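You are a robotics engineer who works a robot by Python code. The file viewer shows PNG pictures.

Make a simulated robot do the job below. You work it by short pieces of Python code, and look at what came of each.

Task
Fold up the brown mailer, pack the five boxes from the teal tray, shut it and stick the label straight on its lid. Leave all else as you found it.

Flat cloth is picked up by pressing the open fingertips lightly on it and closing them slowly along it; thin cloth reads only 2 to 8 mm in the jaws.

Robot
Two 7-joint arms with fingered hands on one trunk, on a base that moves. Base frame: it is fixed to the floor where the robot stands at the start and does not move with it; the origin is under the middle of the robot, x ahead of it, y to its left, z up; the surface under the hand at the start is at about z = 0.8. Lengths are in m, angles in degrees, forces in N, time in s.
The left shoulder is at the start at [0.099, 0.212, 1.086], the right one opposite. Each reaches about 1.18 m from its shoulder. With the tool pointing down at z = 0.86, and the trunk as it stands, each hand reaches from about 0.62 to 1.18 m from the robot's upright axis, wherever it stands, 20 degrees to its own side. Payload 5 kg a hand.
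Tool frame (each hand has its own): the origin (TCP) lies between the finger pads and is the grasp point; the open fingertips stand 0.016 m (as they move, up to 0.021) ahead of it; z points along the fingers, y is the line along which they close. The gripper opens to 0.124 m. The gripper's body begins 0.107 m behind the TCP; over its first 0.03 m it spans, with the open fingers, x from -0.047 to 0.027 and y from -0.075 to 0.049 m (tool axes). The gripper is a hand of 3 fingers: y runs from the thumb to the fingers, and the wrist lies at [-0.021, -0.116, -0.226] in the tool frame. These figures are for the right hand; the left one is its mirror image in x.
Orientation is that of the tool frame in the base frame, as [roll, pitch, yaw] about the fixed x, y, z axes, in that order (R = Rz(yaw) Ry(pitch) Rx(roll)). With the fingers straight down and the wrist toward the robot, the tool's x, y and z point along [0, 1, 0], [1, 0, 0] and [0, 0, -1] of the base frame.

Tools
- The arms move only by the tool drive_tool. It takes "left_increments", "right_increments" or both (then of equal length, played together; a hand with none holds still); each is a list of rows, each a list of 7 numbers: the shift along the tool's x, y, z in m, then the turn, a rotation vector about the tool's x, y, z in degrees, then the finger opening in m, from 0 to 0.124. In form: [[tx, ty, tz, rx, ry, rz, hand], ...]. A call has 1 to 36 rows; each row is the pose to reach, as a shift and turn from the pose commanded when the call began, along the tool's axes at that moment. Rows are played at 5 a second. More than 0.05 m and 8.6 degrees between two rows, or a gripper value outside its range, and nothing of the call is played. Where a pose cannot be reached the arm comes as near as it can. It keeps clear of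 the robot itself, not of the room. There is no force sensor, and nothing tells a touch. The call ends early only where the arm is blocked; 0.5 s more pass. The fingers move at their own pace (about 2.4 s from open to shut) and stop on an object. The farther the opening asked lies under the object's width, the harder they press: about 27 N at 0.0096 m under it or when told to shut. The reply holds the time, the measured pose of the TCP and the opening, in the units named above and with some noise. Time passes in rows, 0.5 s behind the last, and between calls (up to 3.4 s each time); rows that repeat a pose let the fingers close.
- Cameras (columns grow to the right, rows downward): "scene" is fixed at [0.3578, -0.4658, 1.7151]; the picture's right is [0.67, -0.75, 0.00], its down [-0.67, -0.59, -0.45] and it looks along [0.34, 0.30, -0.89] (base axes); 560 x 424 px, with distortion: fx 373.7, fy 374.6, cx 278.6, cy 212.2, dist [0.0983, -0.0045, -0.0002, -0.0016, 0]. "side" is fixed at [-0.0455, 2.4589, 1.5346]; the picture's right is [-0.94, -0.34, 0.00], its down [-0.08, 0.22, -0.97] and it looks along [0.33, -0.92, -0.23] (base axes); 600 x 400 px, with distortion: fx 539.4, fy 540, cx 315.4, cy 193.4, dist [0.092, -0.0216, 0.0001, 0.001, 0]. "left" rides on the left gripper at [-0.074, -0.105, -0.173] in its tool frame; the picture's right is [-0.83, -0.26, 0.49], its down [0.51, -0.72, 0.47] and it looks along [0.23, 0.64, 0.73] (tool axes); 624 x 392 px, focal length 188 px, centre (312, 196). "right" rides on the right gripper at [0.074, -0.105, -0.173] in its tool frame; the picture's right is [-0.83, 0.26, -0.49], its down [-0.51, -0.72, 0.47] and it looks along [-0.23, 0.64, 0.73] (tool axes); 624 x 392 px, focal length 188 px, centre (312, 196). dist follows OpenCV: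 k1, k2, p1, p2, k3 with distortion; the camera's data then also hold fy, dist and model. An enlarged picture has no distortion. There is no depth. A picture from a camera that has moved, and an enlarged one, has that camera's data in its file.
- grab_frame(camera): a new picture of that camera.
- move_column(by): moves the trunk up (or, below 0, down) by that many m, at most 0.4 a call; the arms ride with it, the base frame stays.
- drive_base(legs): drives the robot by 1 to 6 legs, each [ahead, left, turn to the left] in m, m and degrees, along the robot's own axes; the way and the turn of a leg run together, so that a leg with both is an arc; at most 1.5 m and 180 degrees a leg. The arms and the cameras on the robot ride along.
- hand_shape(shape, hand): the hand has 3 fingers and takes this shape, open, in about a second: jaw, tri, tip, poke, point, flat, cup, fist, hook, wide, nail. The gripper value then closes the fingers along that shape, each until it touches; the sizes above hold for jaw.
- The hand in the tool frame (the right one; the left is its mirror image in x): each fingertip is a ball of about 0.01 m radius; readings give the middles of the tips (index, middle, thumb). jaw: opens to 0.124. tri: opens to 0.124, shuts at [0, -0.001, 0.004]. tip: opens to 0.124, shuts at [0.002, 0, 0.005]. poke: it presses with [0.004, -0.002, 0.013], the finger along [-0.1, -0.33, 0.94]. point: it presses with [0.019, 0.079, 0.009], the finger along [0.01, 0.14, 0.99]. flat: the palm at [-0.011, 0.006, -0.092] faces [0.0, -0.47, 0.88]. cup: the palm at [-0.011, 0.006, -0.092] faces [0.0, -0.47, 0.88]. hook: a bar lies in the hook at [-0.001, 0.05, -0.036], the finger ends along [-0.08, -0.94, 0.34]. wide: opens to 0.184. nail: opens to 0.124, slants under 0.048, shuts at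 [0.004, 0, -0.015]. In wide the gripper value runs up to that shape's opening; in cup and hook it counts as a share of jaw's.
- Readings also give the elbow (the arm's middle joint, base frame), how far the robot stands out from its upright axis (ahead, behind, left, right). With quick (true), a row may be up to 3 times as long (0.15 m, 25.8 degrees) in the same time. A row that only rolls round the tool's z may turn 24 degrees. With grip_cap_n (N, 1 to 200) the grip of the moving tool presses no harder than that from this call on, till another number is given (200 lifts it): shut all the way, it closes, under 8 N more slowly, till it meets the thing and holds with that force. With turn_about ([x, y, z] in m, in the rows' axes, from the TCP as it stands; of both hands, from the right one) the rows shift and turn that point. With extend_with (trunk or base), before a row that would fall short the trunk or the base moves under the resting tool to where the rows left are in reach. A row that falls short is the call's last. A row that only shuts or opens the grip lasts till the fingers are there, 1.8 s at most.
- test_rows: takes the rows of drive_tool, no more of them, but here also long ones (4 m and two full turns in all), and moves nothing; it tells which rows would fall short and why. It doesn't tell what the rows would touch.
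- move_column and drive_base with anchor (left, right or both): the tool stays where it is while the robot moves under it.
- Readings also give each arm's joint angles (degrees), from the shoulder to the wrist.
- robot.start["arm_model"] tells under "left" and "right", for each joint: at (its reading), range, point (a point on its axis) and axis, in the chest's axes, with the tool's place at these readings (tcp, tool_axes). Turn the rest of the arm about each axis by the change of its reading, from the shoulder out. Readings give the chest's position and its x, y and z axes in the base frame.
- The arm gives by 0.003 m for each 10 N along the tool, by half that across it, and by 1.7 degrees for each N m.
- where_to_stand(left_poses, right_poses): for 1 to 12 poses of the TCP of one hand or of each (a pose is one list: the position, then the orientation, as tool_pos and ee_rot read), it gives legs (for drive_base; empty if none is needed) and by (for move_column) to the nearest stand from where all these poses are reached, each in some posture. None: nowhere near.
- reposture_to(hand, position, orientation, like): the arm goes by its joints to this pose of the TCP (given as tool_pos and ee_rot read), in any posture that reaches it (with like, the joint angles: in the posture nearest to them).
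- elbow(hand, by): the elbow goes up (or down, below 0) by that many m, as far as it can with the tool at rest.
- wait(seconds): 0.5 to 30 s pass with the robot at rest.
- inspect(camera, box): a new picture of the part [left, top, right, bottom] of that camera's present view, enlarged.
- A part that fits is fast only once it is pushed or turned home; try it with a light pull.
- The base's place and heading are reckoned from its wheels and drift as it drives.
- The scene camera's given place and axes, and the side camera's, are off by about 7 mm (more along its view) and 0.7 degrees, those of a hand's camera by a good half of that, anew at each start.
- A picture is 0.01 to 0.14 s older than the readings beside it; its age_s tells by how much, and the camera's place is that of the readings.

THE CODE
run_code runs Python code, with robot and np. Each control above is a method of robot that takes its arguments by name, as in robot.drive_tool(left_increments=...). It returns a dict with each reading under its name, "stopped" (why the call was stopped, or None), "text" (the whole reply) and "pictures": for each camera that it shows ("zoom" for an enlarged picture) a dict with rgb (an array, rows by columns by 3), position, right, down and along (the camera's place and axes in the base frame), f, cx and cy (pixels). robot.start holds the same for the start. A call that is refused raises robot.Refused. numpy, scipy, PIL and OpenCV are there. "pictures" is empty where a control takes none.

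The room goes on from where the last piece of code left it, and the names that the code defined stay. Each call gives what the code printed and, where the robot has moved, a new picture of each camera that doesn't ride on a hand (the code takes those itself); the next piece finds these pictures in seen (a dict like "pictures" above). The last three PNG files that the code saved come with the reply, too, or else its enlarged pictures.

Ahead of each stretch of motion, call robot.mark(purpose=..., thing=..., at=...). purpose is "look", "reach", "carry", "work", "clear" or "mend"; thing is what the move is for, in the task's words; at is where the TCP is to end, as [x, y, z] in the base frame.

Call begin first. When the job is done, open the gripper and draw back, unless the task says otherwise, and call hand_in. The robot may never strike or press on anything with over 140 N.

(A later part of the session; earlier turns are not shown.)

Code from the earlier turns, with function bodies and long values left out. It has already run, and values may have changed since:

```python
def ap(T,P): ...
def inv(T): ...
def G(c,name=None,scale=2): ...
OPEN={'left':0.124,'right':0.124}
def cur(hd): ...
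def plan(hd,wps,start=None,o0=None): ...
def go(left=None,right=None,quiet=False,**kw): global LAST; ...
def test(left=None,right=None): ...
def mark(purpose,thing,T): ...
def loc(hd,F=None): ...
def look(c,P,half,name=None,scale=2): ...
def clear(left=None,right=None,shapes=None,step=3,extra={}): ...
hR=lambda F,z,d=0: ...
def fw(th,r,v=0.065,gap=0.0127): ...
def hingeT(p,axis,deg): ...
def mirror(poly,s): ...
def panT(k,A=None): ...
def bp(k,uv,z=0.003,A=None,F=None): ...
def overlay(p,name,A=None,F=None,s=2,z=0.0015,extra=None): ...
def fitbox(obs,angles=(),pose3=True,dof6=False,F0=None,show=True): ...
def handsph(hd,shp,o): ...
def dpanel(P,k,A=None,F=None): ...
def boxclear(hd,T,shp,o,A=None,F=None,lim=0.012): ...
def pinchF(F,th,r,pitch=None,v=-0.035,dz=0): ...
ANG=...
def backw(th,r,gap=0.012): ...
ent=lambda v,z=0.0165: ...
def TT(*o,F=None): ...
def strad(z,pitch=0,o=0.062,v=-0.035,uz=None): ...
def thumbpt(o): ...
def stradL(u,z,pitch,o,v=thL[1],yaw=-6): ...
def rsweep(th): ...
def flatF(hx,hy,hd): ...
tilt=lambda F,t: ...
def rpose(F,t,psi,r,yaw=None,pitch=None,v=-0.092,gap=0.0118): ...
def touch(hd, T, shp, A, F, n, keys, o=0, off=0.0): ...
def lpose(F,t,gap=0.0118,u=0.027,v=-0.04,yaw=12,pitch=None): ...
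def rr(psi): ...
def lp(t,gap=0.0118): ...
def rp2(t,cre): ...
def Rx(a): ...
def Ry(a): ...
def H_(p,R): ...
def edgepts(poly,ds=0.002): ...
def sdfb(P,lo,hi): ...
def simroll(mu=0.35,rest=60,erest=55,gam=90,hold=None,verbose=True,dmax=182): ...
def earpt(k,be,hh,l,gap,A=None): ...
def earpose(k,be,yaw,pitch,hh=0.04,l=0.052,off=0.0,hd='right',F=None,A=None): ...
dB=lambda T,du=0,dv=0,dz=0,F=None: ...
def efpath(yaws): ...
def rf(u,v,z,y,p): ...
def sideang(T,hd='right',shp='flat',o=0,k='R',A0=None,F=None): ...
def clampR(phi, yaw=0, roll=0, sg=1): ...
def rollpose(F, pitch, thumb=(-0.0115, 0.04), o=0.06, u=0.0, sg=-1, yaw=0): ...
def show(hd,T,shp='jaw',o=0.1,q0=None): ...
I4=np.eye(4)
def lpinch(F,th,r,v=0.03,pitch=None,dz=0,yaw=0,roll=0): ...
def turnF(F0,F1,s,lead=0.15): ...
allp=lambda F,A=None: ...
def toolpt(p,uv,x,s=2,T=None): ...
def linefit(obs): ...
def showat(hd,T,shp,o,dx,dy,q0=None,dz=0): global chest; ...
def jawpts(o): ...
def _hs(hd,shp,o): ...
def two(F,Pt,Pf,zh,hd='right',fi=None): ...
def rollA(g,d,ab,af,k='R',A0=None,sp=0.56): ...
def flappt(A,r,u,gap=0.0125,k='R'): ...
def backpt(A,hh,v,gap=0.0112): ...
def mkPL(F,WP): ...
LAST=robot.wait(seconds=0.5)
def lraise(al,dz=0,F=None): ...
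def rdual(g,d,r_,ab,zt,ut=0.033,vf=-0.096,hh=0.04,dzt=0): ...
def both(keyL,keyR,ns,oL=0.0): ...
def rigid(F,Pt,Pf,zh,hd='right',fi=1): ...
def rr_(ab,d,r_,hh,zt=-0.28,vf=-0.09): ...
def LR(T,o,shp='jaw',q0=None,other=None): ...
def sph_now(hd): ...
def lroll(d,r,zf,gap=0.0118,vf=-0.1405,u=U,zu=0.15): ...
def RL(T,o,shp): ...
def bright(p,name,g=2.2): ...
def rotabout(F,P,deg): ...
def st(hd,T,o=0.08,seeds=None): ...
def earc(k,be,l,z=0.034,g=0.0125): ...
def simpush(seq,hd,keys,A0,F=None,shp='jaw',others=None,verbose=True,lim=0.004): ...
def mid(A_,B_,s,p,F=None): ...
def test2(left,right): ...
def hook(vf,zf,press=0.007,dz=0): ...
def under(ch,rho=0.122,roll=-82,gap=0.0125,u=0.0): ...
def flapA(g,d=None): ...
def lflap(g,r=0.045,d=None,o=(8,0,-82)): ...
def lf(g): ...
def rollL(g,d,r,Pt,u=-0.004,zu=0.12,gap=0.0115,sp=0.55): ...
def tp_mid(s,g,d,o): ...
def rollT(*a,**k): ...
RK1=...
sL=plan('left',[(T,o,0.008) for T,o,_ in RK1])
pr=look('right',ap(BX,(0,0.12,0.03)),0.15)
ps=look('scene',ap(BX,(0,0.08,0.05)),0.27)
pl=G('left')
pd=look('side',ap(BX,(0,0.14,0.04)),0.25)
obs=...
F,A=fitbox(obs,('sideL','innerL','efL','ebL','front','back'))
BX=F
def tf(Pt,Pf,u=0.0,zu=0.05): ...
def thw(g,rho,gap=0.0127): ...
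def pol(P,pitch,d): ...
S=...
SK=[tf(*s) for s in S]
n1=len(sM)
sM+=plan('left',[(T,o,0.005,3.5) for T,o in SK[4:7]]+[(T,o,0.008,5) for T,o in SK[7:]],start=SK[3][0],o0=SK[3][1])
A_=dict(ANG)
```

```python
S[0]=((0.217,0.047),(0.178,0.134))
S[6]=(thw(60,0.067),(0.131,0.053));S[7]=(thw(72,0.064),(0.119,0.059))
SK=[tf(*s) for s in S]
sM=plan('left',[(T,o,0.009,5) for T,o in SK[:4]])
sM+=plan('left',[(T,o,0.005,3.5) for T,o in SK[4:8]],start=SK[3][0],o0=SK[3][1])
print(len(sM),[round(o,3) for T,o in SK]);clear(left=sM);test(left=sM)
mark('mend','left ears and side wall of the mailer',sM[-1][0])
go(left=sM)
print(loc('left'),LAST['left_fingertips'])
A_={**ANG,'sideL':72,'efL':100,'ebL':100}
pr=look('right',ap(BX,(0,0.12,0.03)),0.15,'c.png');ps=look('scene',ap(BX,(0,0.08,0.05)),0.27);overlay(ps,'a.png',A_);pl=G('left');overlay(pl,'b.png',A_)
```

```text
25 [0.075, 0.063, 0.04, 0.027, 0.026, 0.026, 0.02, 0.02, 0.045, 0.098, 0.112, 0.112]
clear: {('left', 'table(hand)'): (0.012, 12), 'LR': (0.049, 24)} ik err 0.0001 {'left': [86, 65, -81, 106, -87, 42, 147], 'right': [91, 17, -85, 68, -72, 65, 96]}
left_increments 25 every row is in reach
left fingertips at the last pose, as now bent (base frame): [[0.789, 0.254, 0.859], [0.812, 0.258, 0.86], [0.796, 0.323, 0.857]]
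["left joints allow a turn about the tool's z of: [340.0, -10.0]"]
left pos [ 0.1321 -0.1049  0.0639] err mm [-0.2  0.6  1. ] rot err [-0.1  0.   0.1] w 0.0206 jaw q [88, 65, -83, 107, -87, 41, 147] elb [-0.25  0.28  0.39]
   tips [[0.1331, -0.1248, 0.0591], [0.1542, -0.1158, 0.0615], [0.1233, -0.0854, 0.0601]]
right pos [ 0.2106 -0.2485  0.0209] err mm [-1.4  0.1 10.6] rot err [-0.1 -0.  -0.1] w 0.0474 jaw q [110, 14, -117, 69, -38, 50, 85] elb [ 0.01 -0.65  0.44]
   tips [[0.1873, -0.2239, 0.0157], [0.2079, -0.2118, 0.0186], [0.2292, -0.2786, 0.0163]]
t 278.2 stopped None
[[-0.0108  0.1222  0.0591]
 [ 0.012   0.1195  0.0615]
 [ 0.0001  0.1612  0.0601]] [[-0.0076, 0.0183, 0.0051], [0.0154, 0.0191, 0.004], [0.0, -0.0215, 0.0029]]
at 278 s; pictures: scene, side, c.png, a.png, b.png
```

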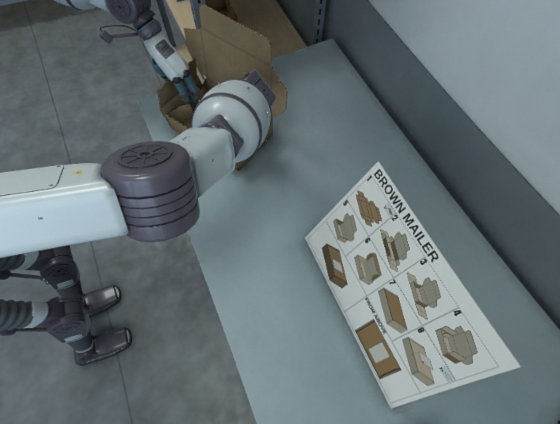

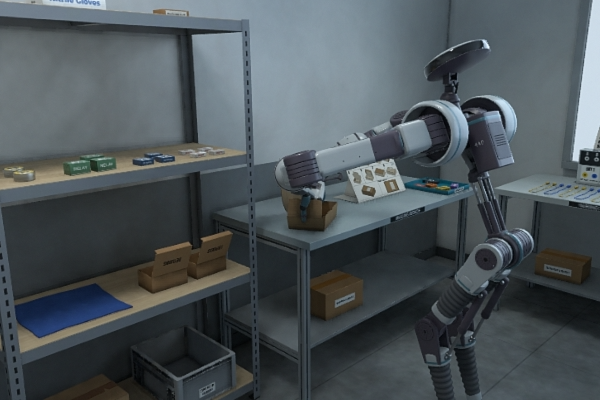

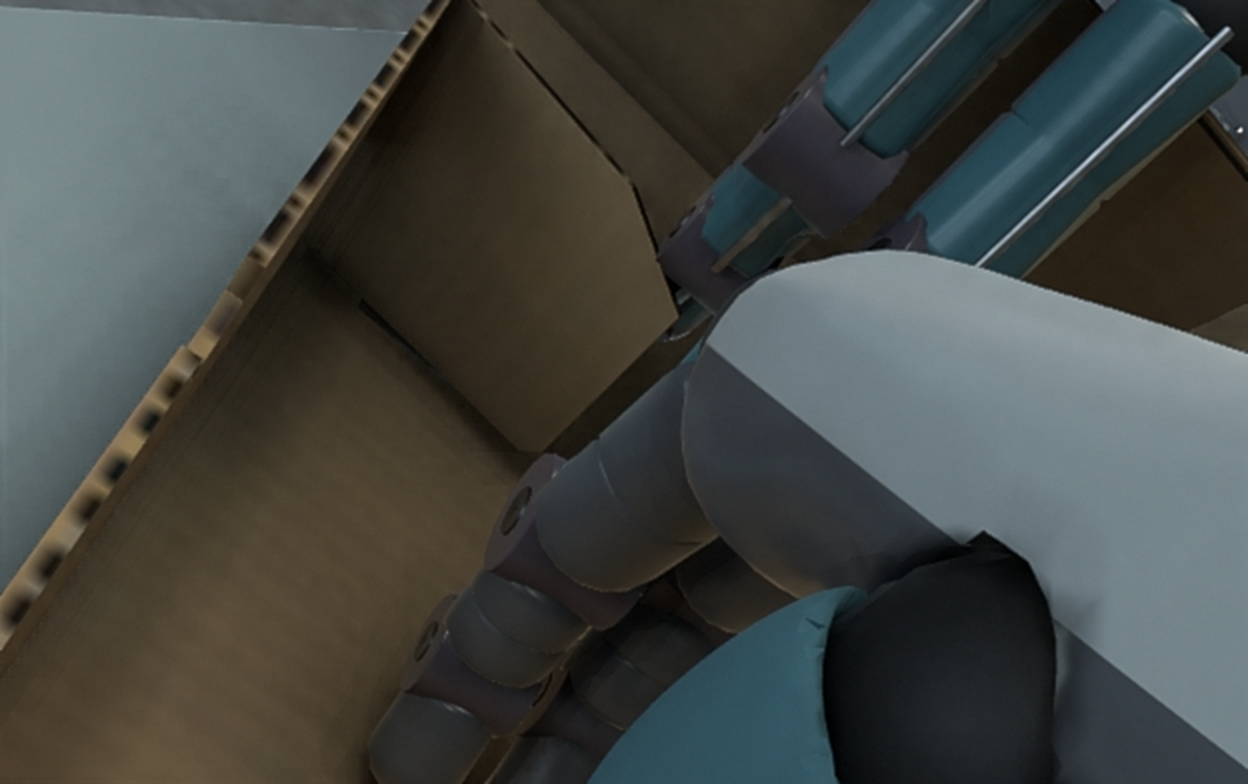

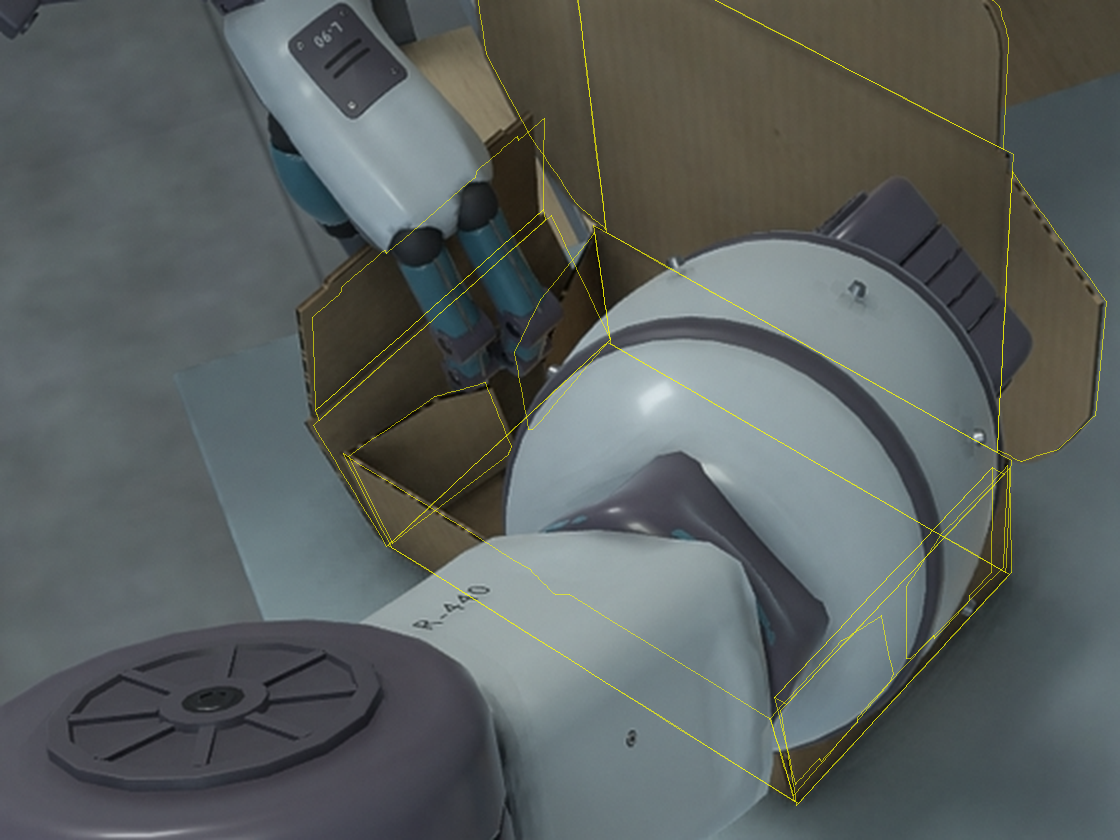

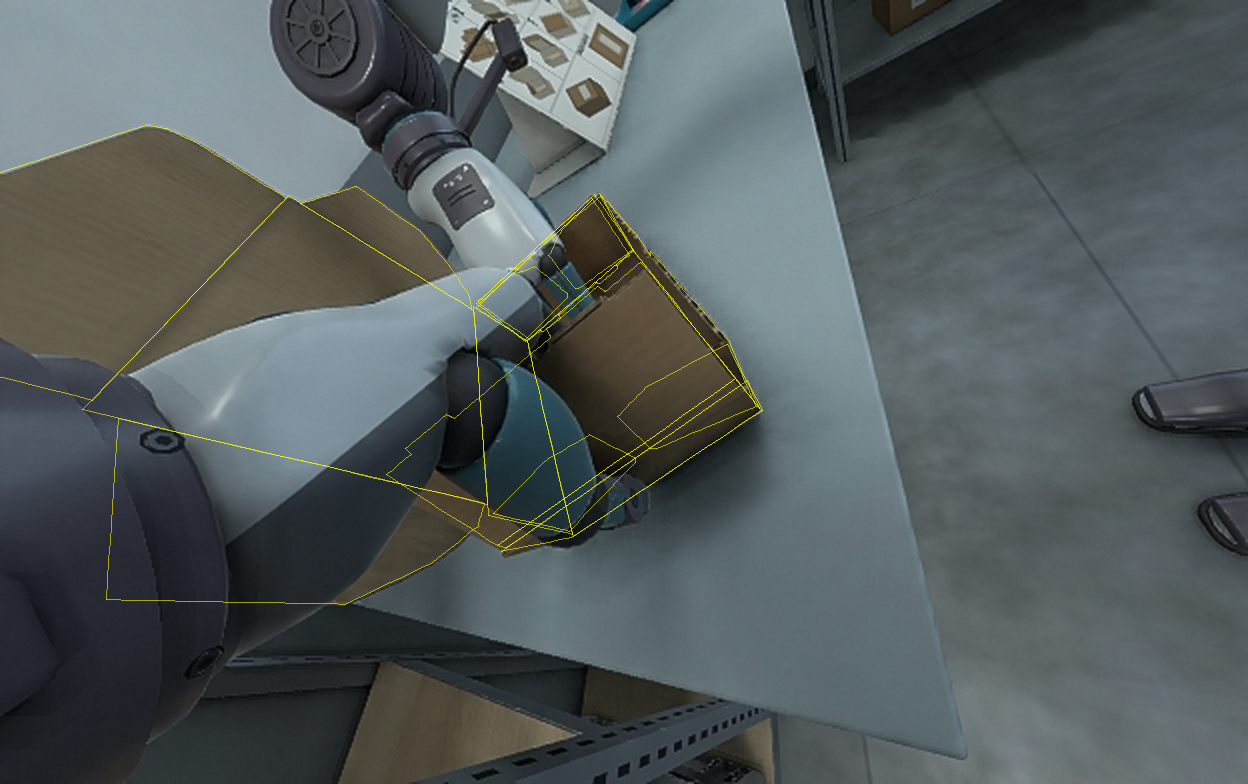

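```python
ANG.update({'sideL':68,'efL':90,'ebL':90})
S2=[(thw(80,0.061),(0.112,0.080)),(thw(85,0.058),(0.094,0.104)),(thw(88,0.055),pol(thw(88,0.055),45,0.116)),(thw(88,0.051),pol(thw(88,0.051),55,0.13)),(thw(88,0.048),pol(thw(88,0.048),66,0.13))]
SK2=[tf(*s) for s in S2]
s2=plan('left',[(T,o,0.007,4.5) for T,o in SK2])
def rl(g,d,r,Pt,sp=0.55,gap=0.0115):
    A=flapA(g,d);A['spineL']=d*sp;A['innerL']=d*(1-sp);Pf=flappt(A,r,0,gap=gap,k='L')[1:];return (*tf(Pt,Pf,u=-0.004,zu=0.05),A)
RK=[rl(89,38,0.056,(0.1415,0.046),gap=0.014),rl(90,60,0.052,(0.141,0.044)),rl(90,82,0.05,(0.141,0.043)),rl(90,103,0.05,(0.141,0.042)),rl(90,124,0.052,(0.141,0.041)),rl(90,146,0.057,(0.141,0.04)),rl(90,162,0.062,(0.141,0.039))]
s3=plan('left',[(T,o,0.006,4) for T,o,_ in RK],start=s2[-1][0],o0=s2[-1][1])
print(len(s2),len(s3));test(left=s2+s3[:-12]);test(left=s2+s3);clear(left=s2+s3)
for T,o,A_ in RK: print(round(o,3),show('left',T,'jaw',o),show('left',T,'jaw',o,np.array([62,54,-49,106,69,-78,-20.])))
```

```text
19 27
left_increments 34 every row is in reach
left fingertips at the last pose, as now bent (base frame): [[0.788, 0.239, 0.863], [0.811, 0.241, 0.866], [0.795, 0.276, 0.849]]
left_increments 36 every row is in reach
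left fingertips at the last pose, as now bent (base frame): [[0.787, 0.249, 0.821], [0.81, 0.249, 0.823], [0.794, 0.286, 0.837]]
clear: {('left', 'table(arm)'): (0.046, 21), ('left', 'table(hand)'): (0.009, 45), 'LR': (-0.006, 45)} ik err 0.0001 {'left': [90, 52, -84, 101, -103, 64, 163], 'right': [91, 17, -84, 68, -73, 66, 97]}
0.075 [31, 51, -28, 93, -6, 48, 55] e0.000 {'tab': 0.042} [24, 24, 6, 93, 128, -63, -94] e0.000 {'tab': 0.042}
0.071 [38, 59, -37, 98, -15, 35, 65] e0.000 {} [26, 36, -4, 98, 121, -52, -85] e0.000 {}
0.065 [50, 64, -50, 102, -27, 27, 80] e0.000 {} [30, 47, -15, 102, 114, -43, -74] e0.000 {}
0.058 [68, 67, -69, 104, -48, 22, 104] e0.000 {} [40, 54, -28, 104, 103, -40, -58] e0.000 {}
0.05 [81, 65, -81, 106, -77, 28, 136] e0.000 {} [49, 55, -37, 106, 87, -47, -41] e0.000 {}
0.04 [85, 59, -80, 105, -97, 47, 156] e0.000 {} [60, 52, -47, 105, 74, -64, -28] e0.000 {}
0.032 [89, 52, -82, 101, -103, 65, 163] e0.000 {} [71, 47, -57, 101, 68, -78, -21] e0.000 {}
at 278 s; pictures: scene, side
```

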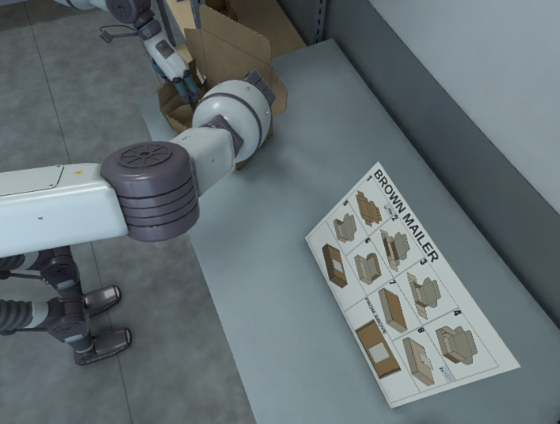

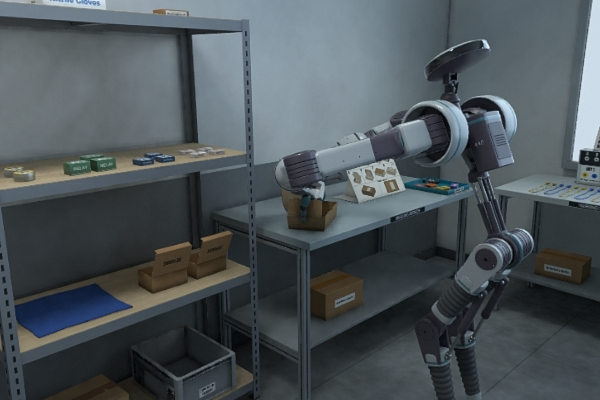

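```python
S2[-1]=(thw(88,0.049),pol(thw(88,0.049),66,0.13));S2b=S2+[(thw(88,0.047),pol(thw(88,0.047),78,0.122))]
SK2=[tf(*s) for s in S2b]
s2=plan('left',[(T,o,0.007,4.5) for T,o in SK2]+[(T,o,0.005,4) for T,o,_ in RK[:2]])
print(len(s2),[round(o,3) for T,o in s2]);clear(left=s2,step=2)
mark('work','left inner wall of the mailer',s2[-1][0])
go(left=s2)
print(loc('left'),LAST['left_fingertips'])
A_=RK[1][2]
pr=look('right',ap(BX,(0,0.12,0.05)),0.17);overlay(pr,'c.png',A_);ps=look('scene',ap(BX,(0,0.08,0.05)),0.27);overlay(ps,'a.png',A_);pl=look('left',ap(BX,(-0.02,0.12,0.06)),0.16);overlay(pl,'b.png',A_)
```

```text
29 [np.float64(0.02), np.float64(0.021), np.float64(0.021), np.float64(0.022), np.float64(0.022), np.float64(0.023), np.float64(0.027), np.float64(0.035), np.float64(0.043), np.float64(0.053), np.float64(0.065), np.float64(0.077), np.float64(0.089), np.float64(0.098), np.float64(0.105), np.float64(0.11), np.float64(0.11), np.float64(0.11), np.float64(0.108), np.float64(0.105), np.float64(0.102), np.float64(0.095), np.float64(0.088), np.float64(0.08), np.float64(0.075), np.float64(0.074), np.float64(0.073), np.float64(0.071), 0.071]
clear: {('left', 'table(arm)'): (0.024, 20), ('left', 'table(hand)'): (0.024, 20), 'LR': (0.041, 12)} ik err 0.0001 {'left': [41, 60, -41, 98, -10, 35, 61], 'right': [91, 17, -84, 68, -73, 66, 97]}
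["left joints allow a turn about the tool's z of: [240.0, -210.0]"]
left pos [ 0.1395 -0.1266  0.0831] err mm [-0.9  1.2  0.6] rot err [-0.1  0.1  0.3] w 0.0824 jaw q [37, 59, -36, 99, -16, 35, 66] elb [-0.37  0.26  0.23]
   tips [[0.1481, -0.1629, 0.1222], [0.1703, -0.1511, 0.1253], [0.1296, -0.1031, 0.0422]]
right pos [ 0.2108 -0.247   0.0195] err mm [-1.3  1.7  9.2] rot err [-0.1 -0.2 -0.4] w 0.0466 jaw q [110, 14, -117, 69, -38, 50, 85] elb [ 0.01 -0.65  0.44]
   tips [[0.186, -0.222, 0.0143], [0.2081, -0.2122, 0.0179], [0.2289, -0.2759, 0.0157]]
t 284.5 stopped None
[[-0.0167  0.0816  0.1222]
 [ 0.0085  0.0809  0.1253]
 [-0.0031  0.1428  0.0422]] [[-0.0089, 0.0531, 0.005], [0.0164, 0.0551, 0.0051], [0.0012, -0.048, 0.0041]]
at 284 s; pictures: scene, side, c.png, a.png, b.png
```

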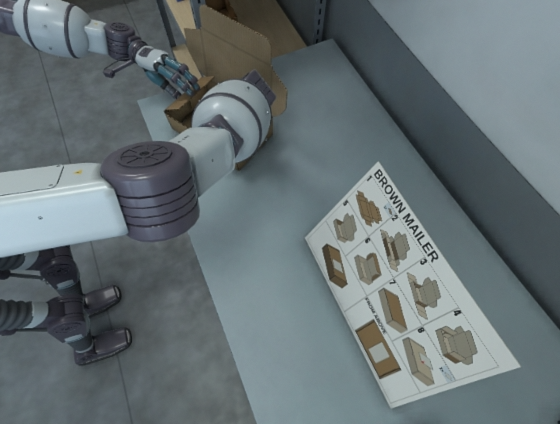

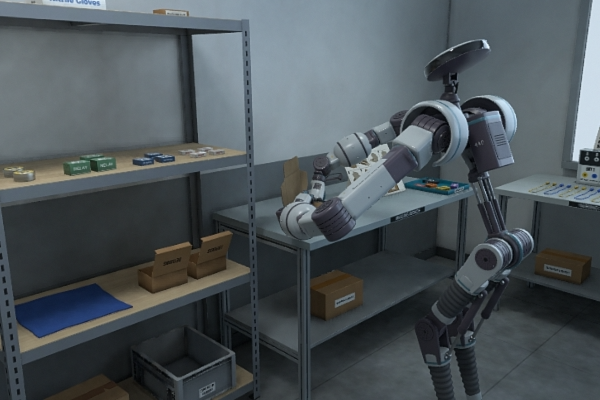

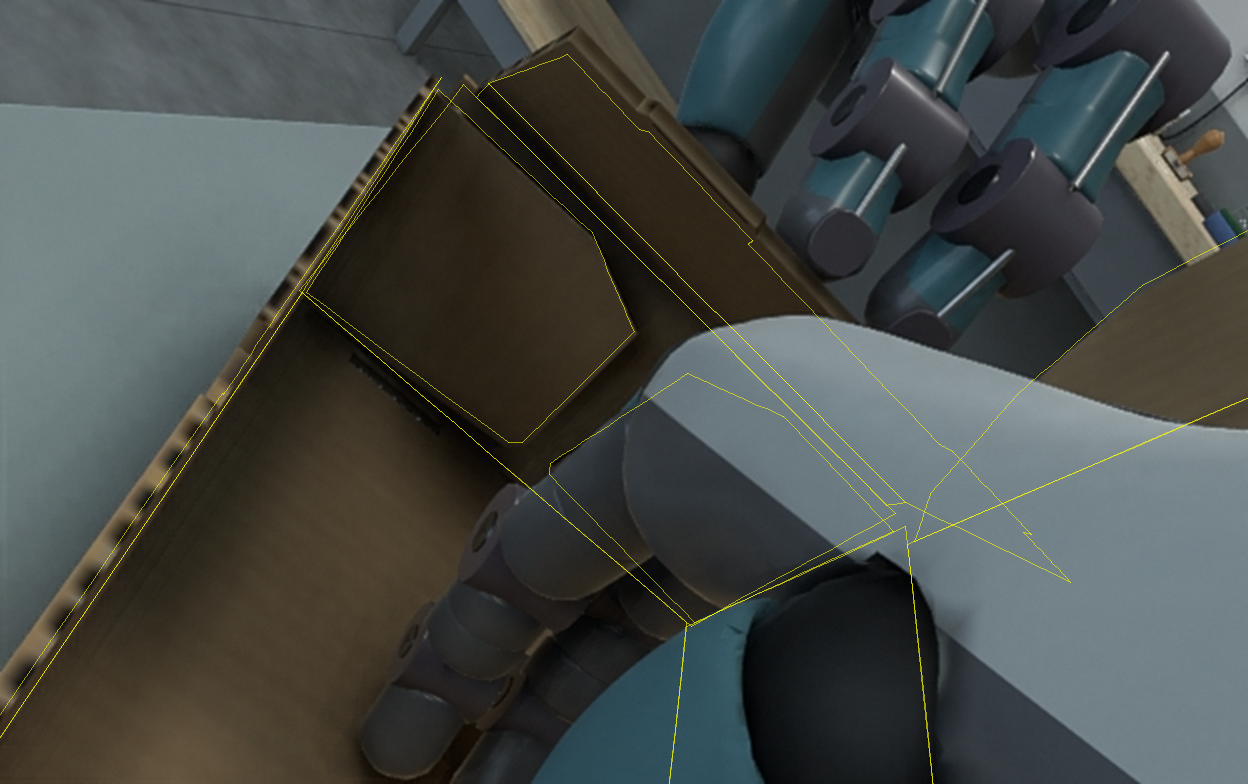

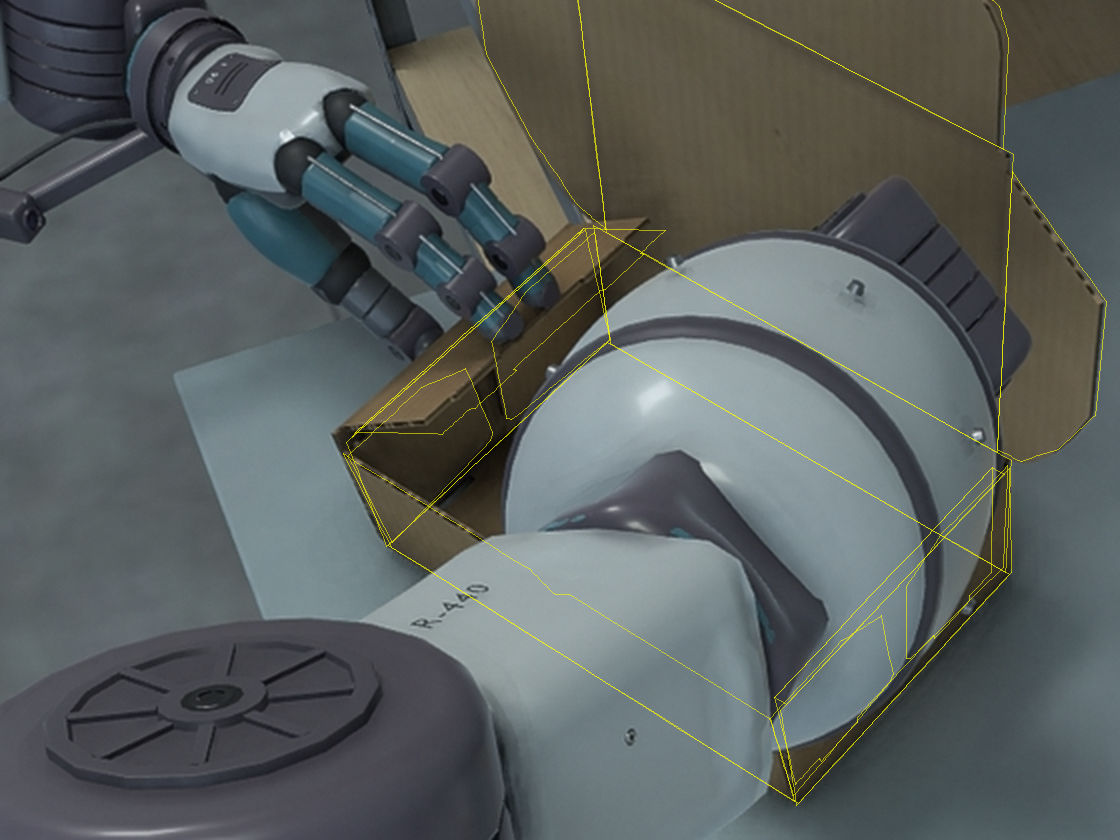

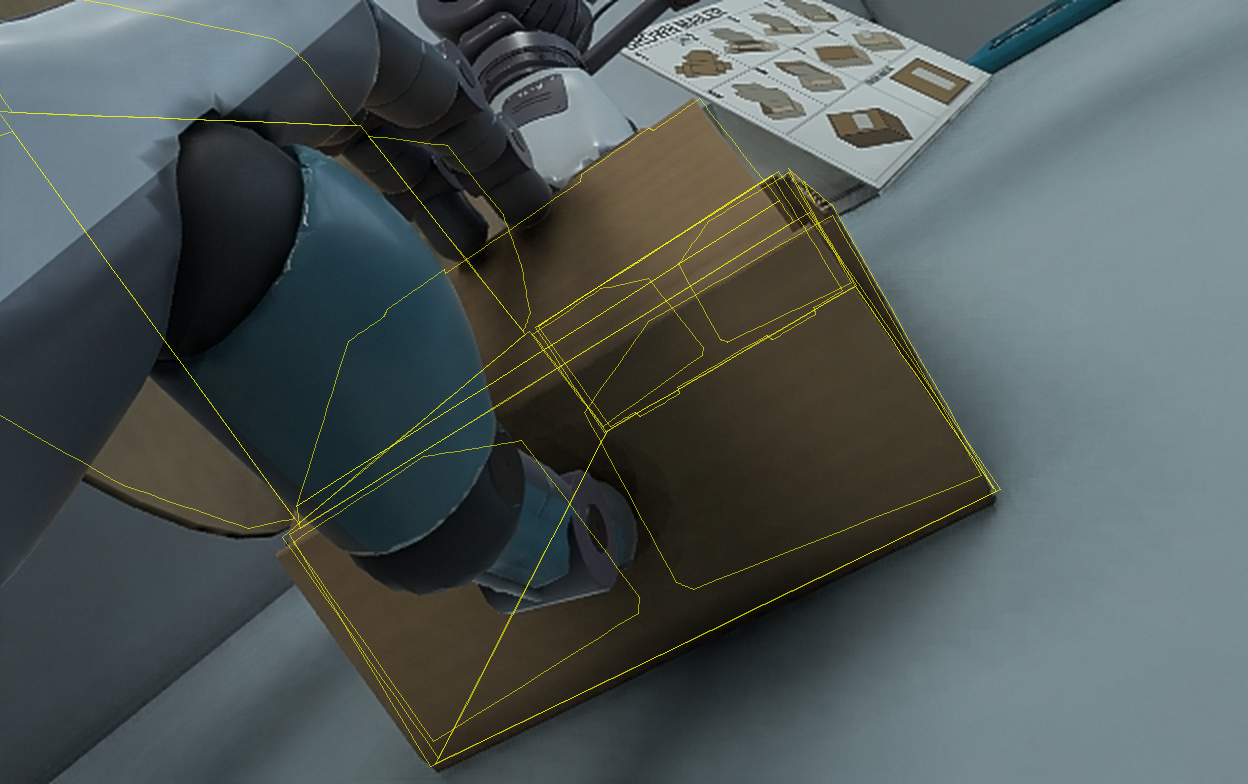

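```python
RK=[rl(90,72,0.056,(0.1395,0.042)),rl(90,86,0.054,(0.1385,0.042)),rl(90,104,0.053,(0.1385,0.042))]
s3=plan('left',[(T,o-0.003,0.004,3) for T,o,_ in RK])
R0_=cur('right')
Rup=dB(R0_,0,-0.004,0.02);Rhov=dB(R0_,-0.012,-0.03,0.11)
sR=[(R0_,OPEN['right'])]*6+plan('right',[(Rup,None,0.008),(Rhov,0.02,0.02)])
print(len(s3),len(sR),[round(o,3) for T,o in s3]);clear(left=s3,right=sR,step=1)
print([(i,{k:v[0] for k,v in boxclear('right',T,'jaw',o,RK[1][2],lim=0.012).items()}) for i,(T,o) in enumerate(sR) if i>5])
mark('work','left inner wall of the mailer',s3[-1][0])
go(left=s3,right=sR)
print(loc('left'),LAST['left_fingertips'])
A_=RK[2][2]
pr=look('right',ap(BX,(0,0.12,0.05)),0.17);overlay(pr,'c.png',A_);ps=look('scene',ap(BX,(0,0.08,0.05)),0.27);overlay(ps,'a.png',A_);pl=look('left',ap(BX,(-0.02,0.12,0.06)),0.16);overlay(pl,'b.png',A_)
```

```text
10 15 [np.float64(0.071), np.float64(0.07), np.float64(0.069), np.float64(0.067), np.float64(0.064), np.float64(0.062), np.float64(0.06), np.float64(0.058), np.float64(0.056), 0.055]
clear: {('left', 'table(hand)'): (0.031, 9), ('right', 'table(hand)'): (-0.005, 0), 'LR': (0.02, 8)} ik err 0.0 {'left': [77, 67, -80, 105, -43, 20, 101], 'right': [99, 23, -84, 75, -68, 69, 101]}
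[(6, {'base': -4}), (7, {'base': 3}), (8, {'base': 10}), (9, {}), (10, {}), (11, {}), (12, {}), (13, {}), (14, {})]
["left joints allow a turn about the tool's z of: [260.0, -20.0]", "right joints allow a turn about the tool's z of: [60.0, -330.0]"]
left pos [ 0.1471 -0.1361  0.0652] err mm [1.3 1.2 2.3] rot err [-0.5  0.   0.2] w 0.0599 jaw q [71, 67, -73, 105, -48, 21, 105] elb [-0.29  0.29  0.35]
   tips [[0.1578, -0.1752, 0.0797], [0.1786, -0.164, 0.0827], [0.1348, -0.11, 0.0457]]
right pos [ 0.2171 -0.2811  0.1196] err mm [ 0.6 -0.4 -0.7] rot err [ 0.1 -0.1 -0. ] w 0.0218 jaw q [118, 20, -117, 76, -36, 53, 88] elb [-0.   -0.69  0.51]
   tips [[0.2009, -0.2692, 0.1145], [0.2204, -0.2569, 0.1185], [0.2267, -0.2957, 0.117]]
t 288.0 stopped None
[[-0.0144  0.0661  0.0797]
 [ 0.0092  0.0656  0.0827]
 [-0.0021  0.1342  0.0457]] [[-0.0087, 0.0419, 0.0052], [0.0151, 0.0428, 0.0039], [0.0006, -0.0346, 0.0038]]
at 288 s; pictures: scene, side, c.png, a.png, b.png
```

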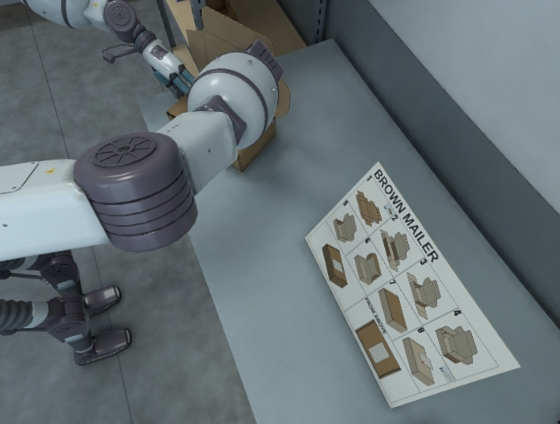

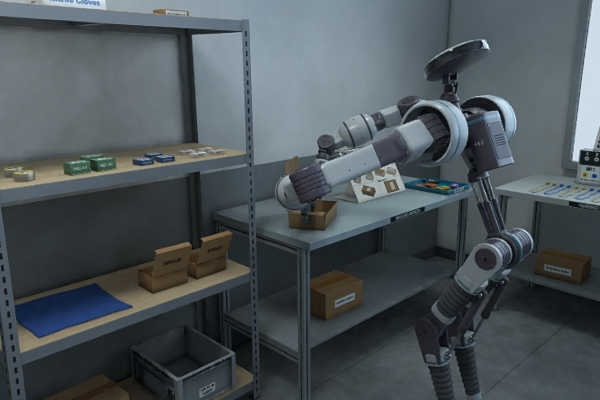

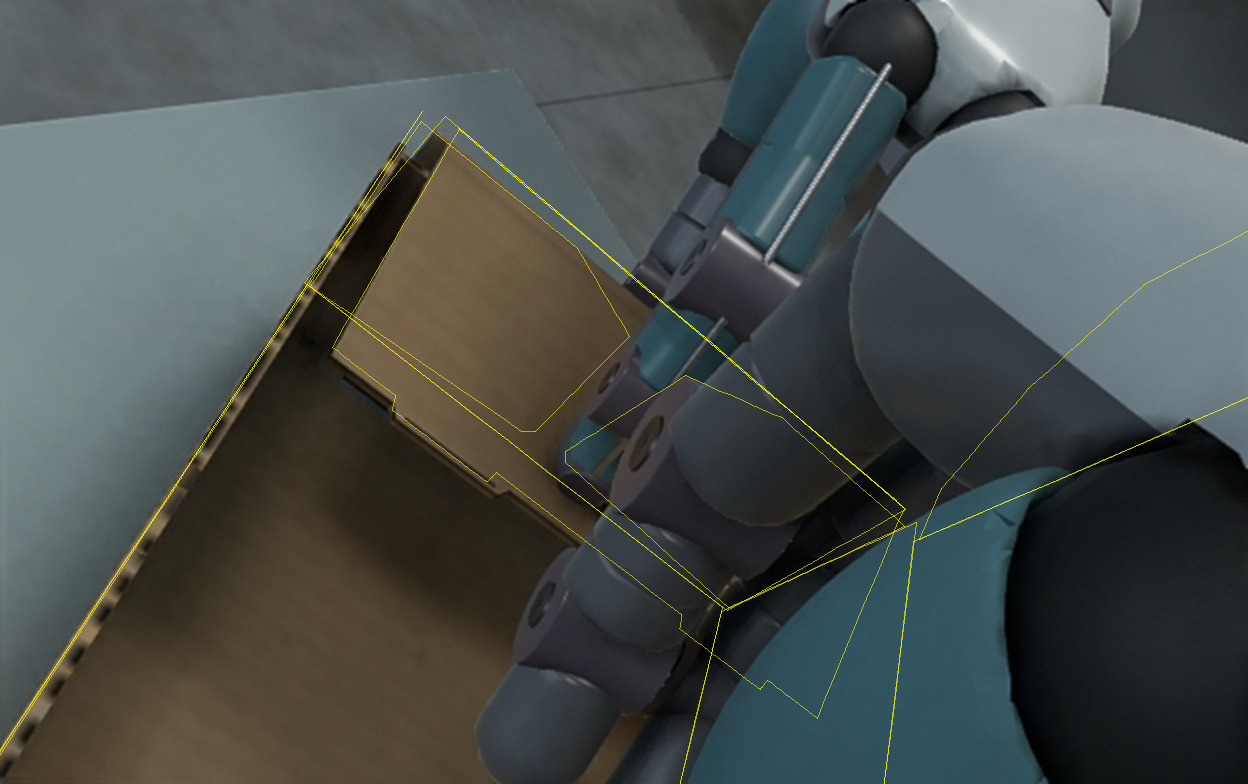

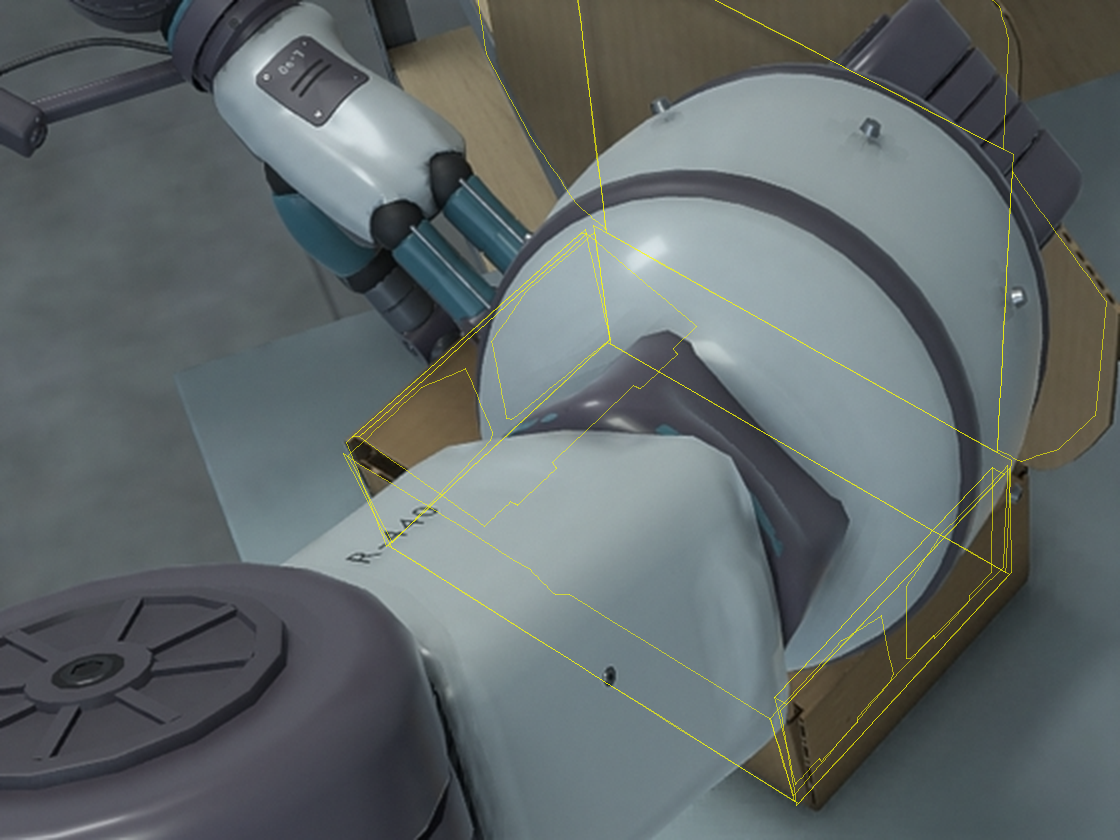

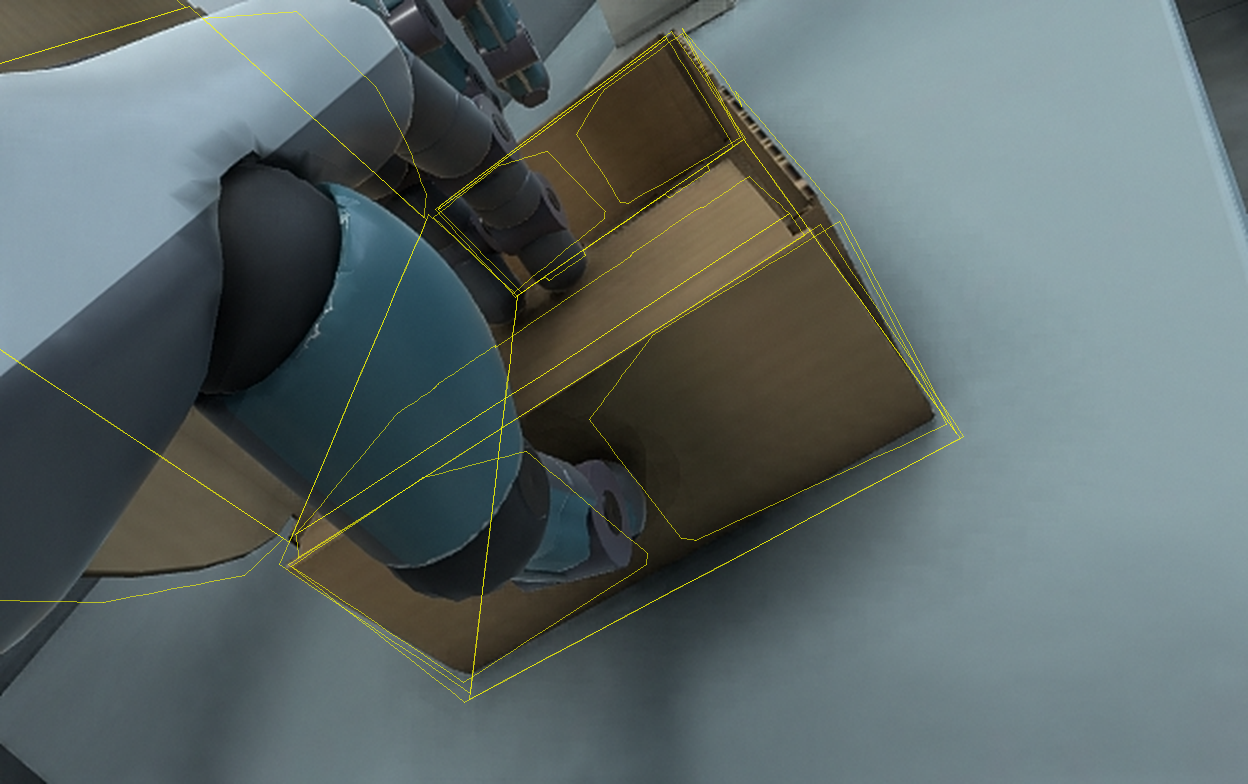

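```python
ANG.update({'sideL':84,'spineL':60,'innerL':48})
p2=look('right',ap(BX,(-0.078,0.12,0.07)),0.035,'a.png');p3=look('left',ap(BX,(-0.078,0.12,0.07)),0.035,'b.png')
obs=[('base',(-0.083,0.128,0.0),pl,(935,417),2),('sideL',(-0.083,0.2015,0.0),pl,(812,232),2),('innerL',(-0.0755,0.279,0.0),pl,(732,158),2),('base',(0.083,0.128,0.0),pl,(470,673),2),
('sideL',(-0.083,0.2015,0.0015),pr,(440,133),2),('front',(-0.154,0.126,0.0015),pr,(402,147),2),('innerL',(-0.0755,0.279,0.0015),pr,(333,355),2),('base',(-0.06,0.1218),pr,(343,380),2),
('sideL',(-0.083,0.2015,0.0015),ps,(348,443),2),('base',(-0.083,-0.1295,0.0),ps,(817,808),2),('base',(0.083,-0.1295,0.0),ps,(1029,580),2),('back',(0.155,-0.126,0.0015),ps,(1024,468),2)]
F,A=fitbox(obs,('sideL','innerL','front','back'));print(loc('left',F))
```

```text
pose [ 0.2099 -0.2331 -0.    ] [-0.  -0.  30.3] {'sideL': np.float64(84.1), 'innerL': np.float64(46.3), 'front': np.float64(84.8), 'back': np.float64(88.4)} res mm [2.2 1.6 1.  1.3 1.8 3.4 1.8 4.5 2.5 4.2 2.2 1.6]
[[-0.0158  0.0763  0.0797]
 [ 0.0078  0.0755  0.0827]
 [-0.0028  0.1442  0.0457]]
at 288 s; pictures: a.png, b.png
```

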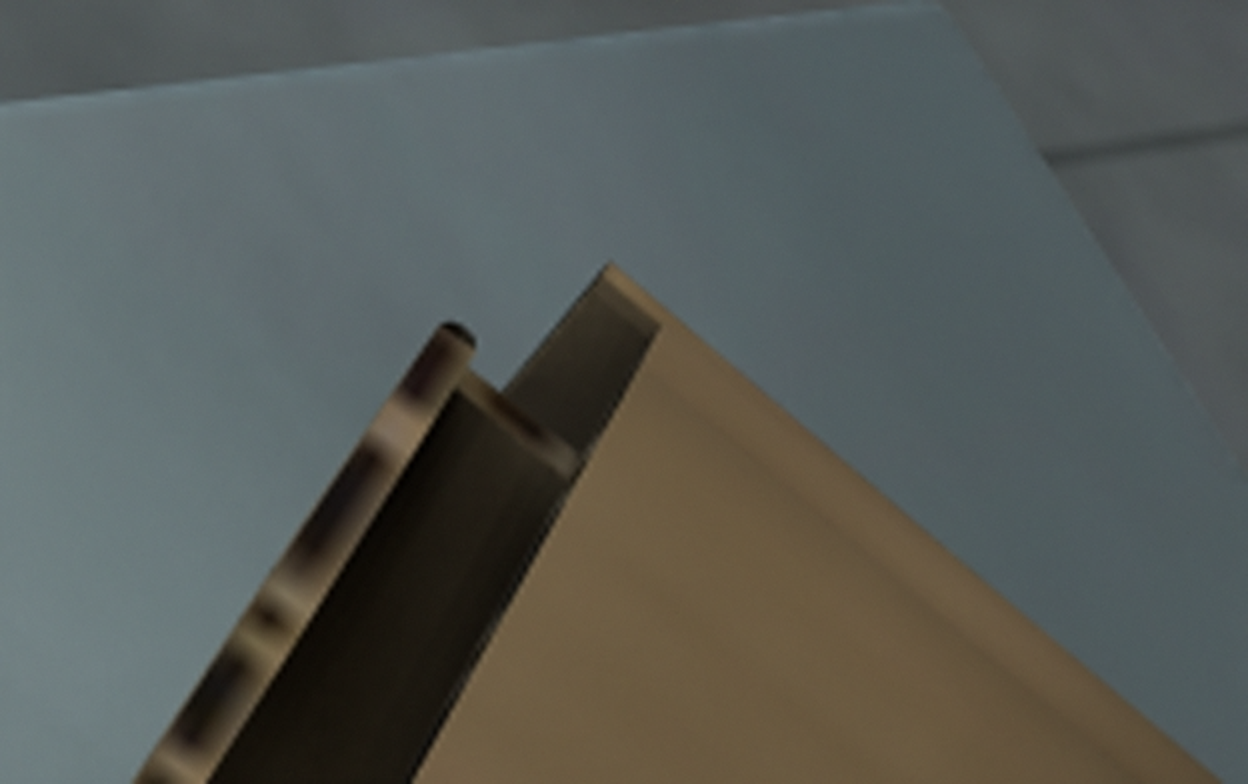

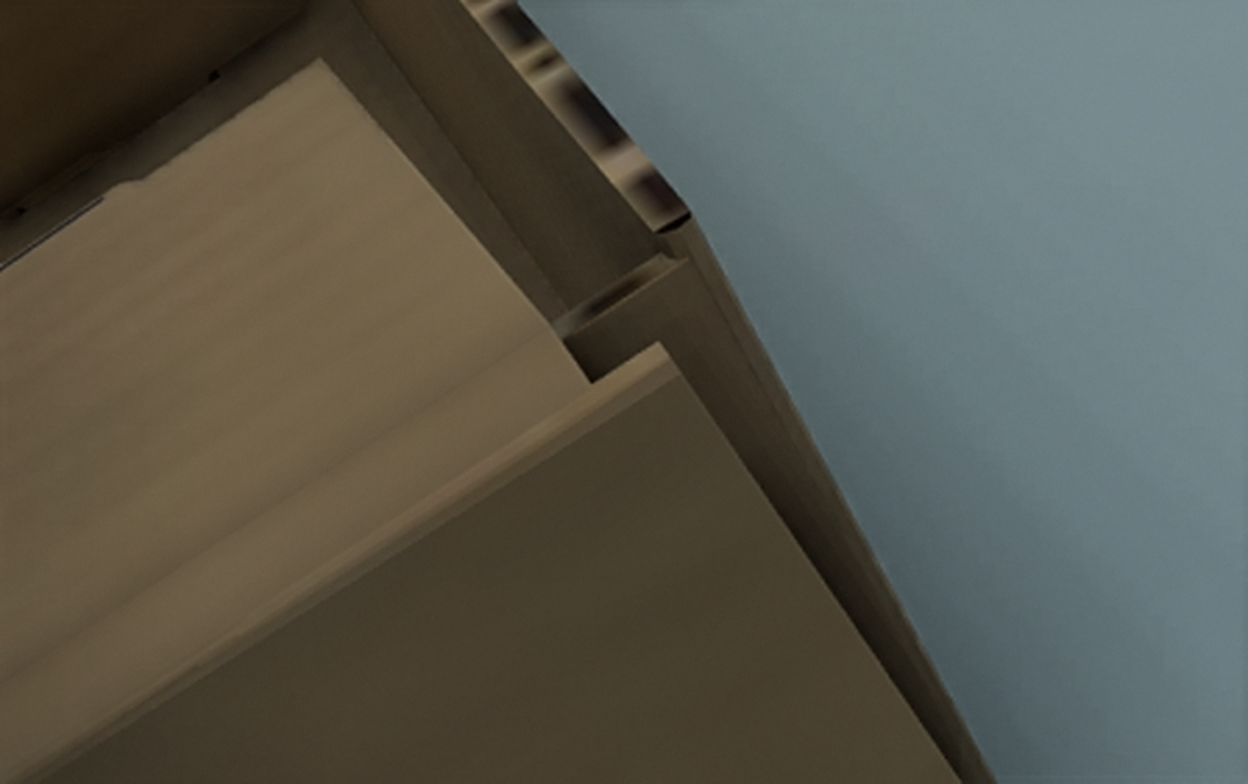

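```python
BX=F;ANG.update(A);ANG['back']=86
R0_=cur('right');ST2=R0_.copy();ST2[:3,3]=ap(BX,(-0.006,-0.062,0.03));ST2=touch('right',ST2,'jaw',ANG,BX,(0,0,-1),['base'],o=0.02)
print(boxclear('right',ST2,'jaw',0.02,lim=0.02))
sR=plan('right',[(dB(ST2,0,0,0.006),0.02,0.018),(dB(ST2,0,0,-0.006),0.02,0.005)])
RK=[rl(90,104,0.053,(0.1395,0.044)),rl(90,124,0.054,(0.139,0.042)),rl(90,144,0.057,(0.139,0.04))]
s3=[(cur('left'),OPEN['left'])]*(len(sR)-1)+plan('left',[(RK[0][0],RK[0][1]-0.001,0.003,3)]+[(T,o-0.002,0.004,3.2) for T,o,_ in RK[1:]])
print(len(s3),len(sR));clear(left=s3,right=sR,step=2)
if test2(s3,sR):
    mark('work','left inner wall of the mailer',s3[-1][0])
    go(left=s3,right=sR)
    print(loc('left'),LAST['left_fingertips'])
    A_=RK[2][2]
    pr=look('right',ap(BX,(0,0.12,0.04)),0.15);overlay(pr,'c.png',A_);ps=look('scene',ap(BX,(0,0.08,0.05)),0.27);overlay(ps,'a.png',A_);pl=look('left',ap(BX,(-0.06,0.12,0.06)),0.08,'b.png')
```

```text
{'base': (0, (9, 20, 5)), 'efR': (8, (0, -41, -52)), 'ebR': (15, (0, -40, -43)), 'sideR': (7, (0, -42, -60)), 'spineR': (1, (0, -42, -60)), 'innerR': (1, (0, -42, -60))}
21 9
clear: {('left', 'table(hand)'): (0.026, 20), ('right', 'table(hand)'): (-0.003, 8), 'LR': (0.045, 20)} ik err 0.0001 {'left': [90, 59, -87, 105, -96, 43, 158], 'right': [91, 19, -84, 65, -70, 68, 92]}
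every row is in reach
["left joints allow a turn about the tool's z of: [340.0, 0.0]", "right joints allow a turn about the tool's z of: [60.0, -330.0]"]
left pos [ 0.1487 -0.1403  0.0464] err mm [-1.2  2.1  4. ] rot err [ 0.2 -0.2  0. ] w 0.044 jaw q [102, 58, -102, 105, -91, 37, 158] elb [-0.19  0.25  0.43]
   tips [[0.1559, -0.1723, 0.0406], [0.1781, -0.1614, 0.0423], [0.1375, -0.1154, 0.0443]]
right pos [ 0.2339 -0.2885  0.02  ] err mm [-2.1  1.2  7.4] rot err [ 0.3  0.1 -0.1] w 0.0208 jaw q [109, 16, -116, 66, -38, 54, 81] elb [ 0.   -0.66  0.44]
   tips [[0.2174, -0.2762, 0.0141], [0.2366, -0.2634, 0.0185], [0.2472, -0.3071, 0.0154]]
t 292.8 stopped None
[[-0.016   0.0797  0.0406]
 [ 0.0087  0.078   0.0423]
 [-0.0031  0.1382  0.0443]] [[-0.0083, 0.032, 0.0044], [0.0165, 0.0322, 0.004], [0.0011, -0.0272, 0.003]]
at 294 s; pictures: scene, side, c.png, a.png, b.png
```

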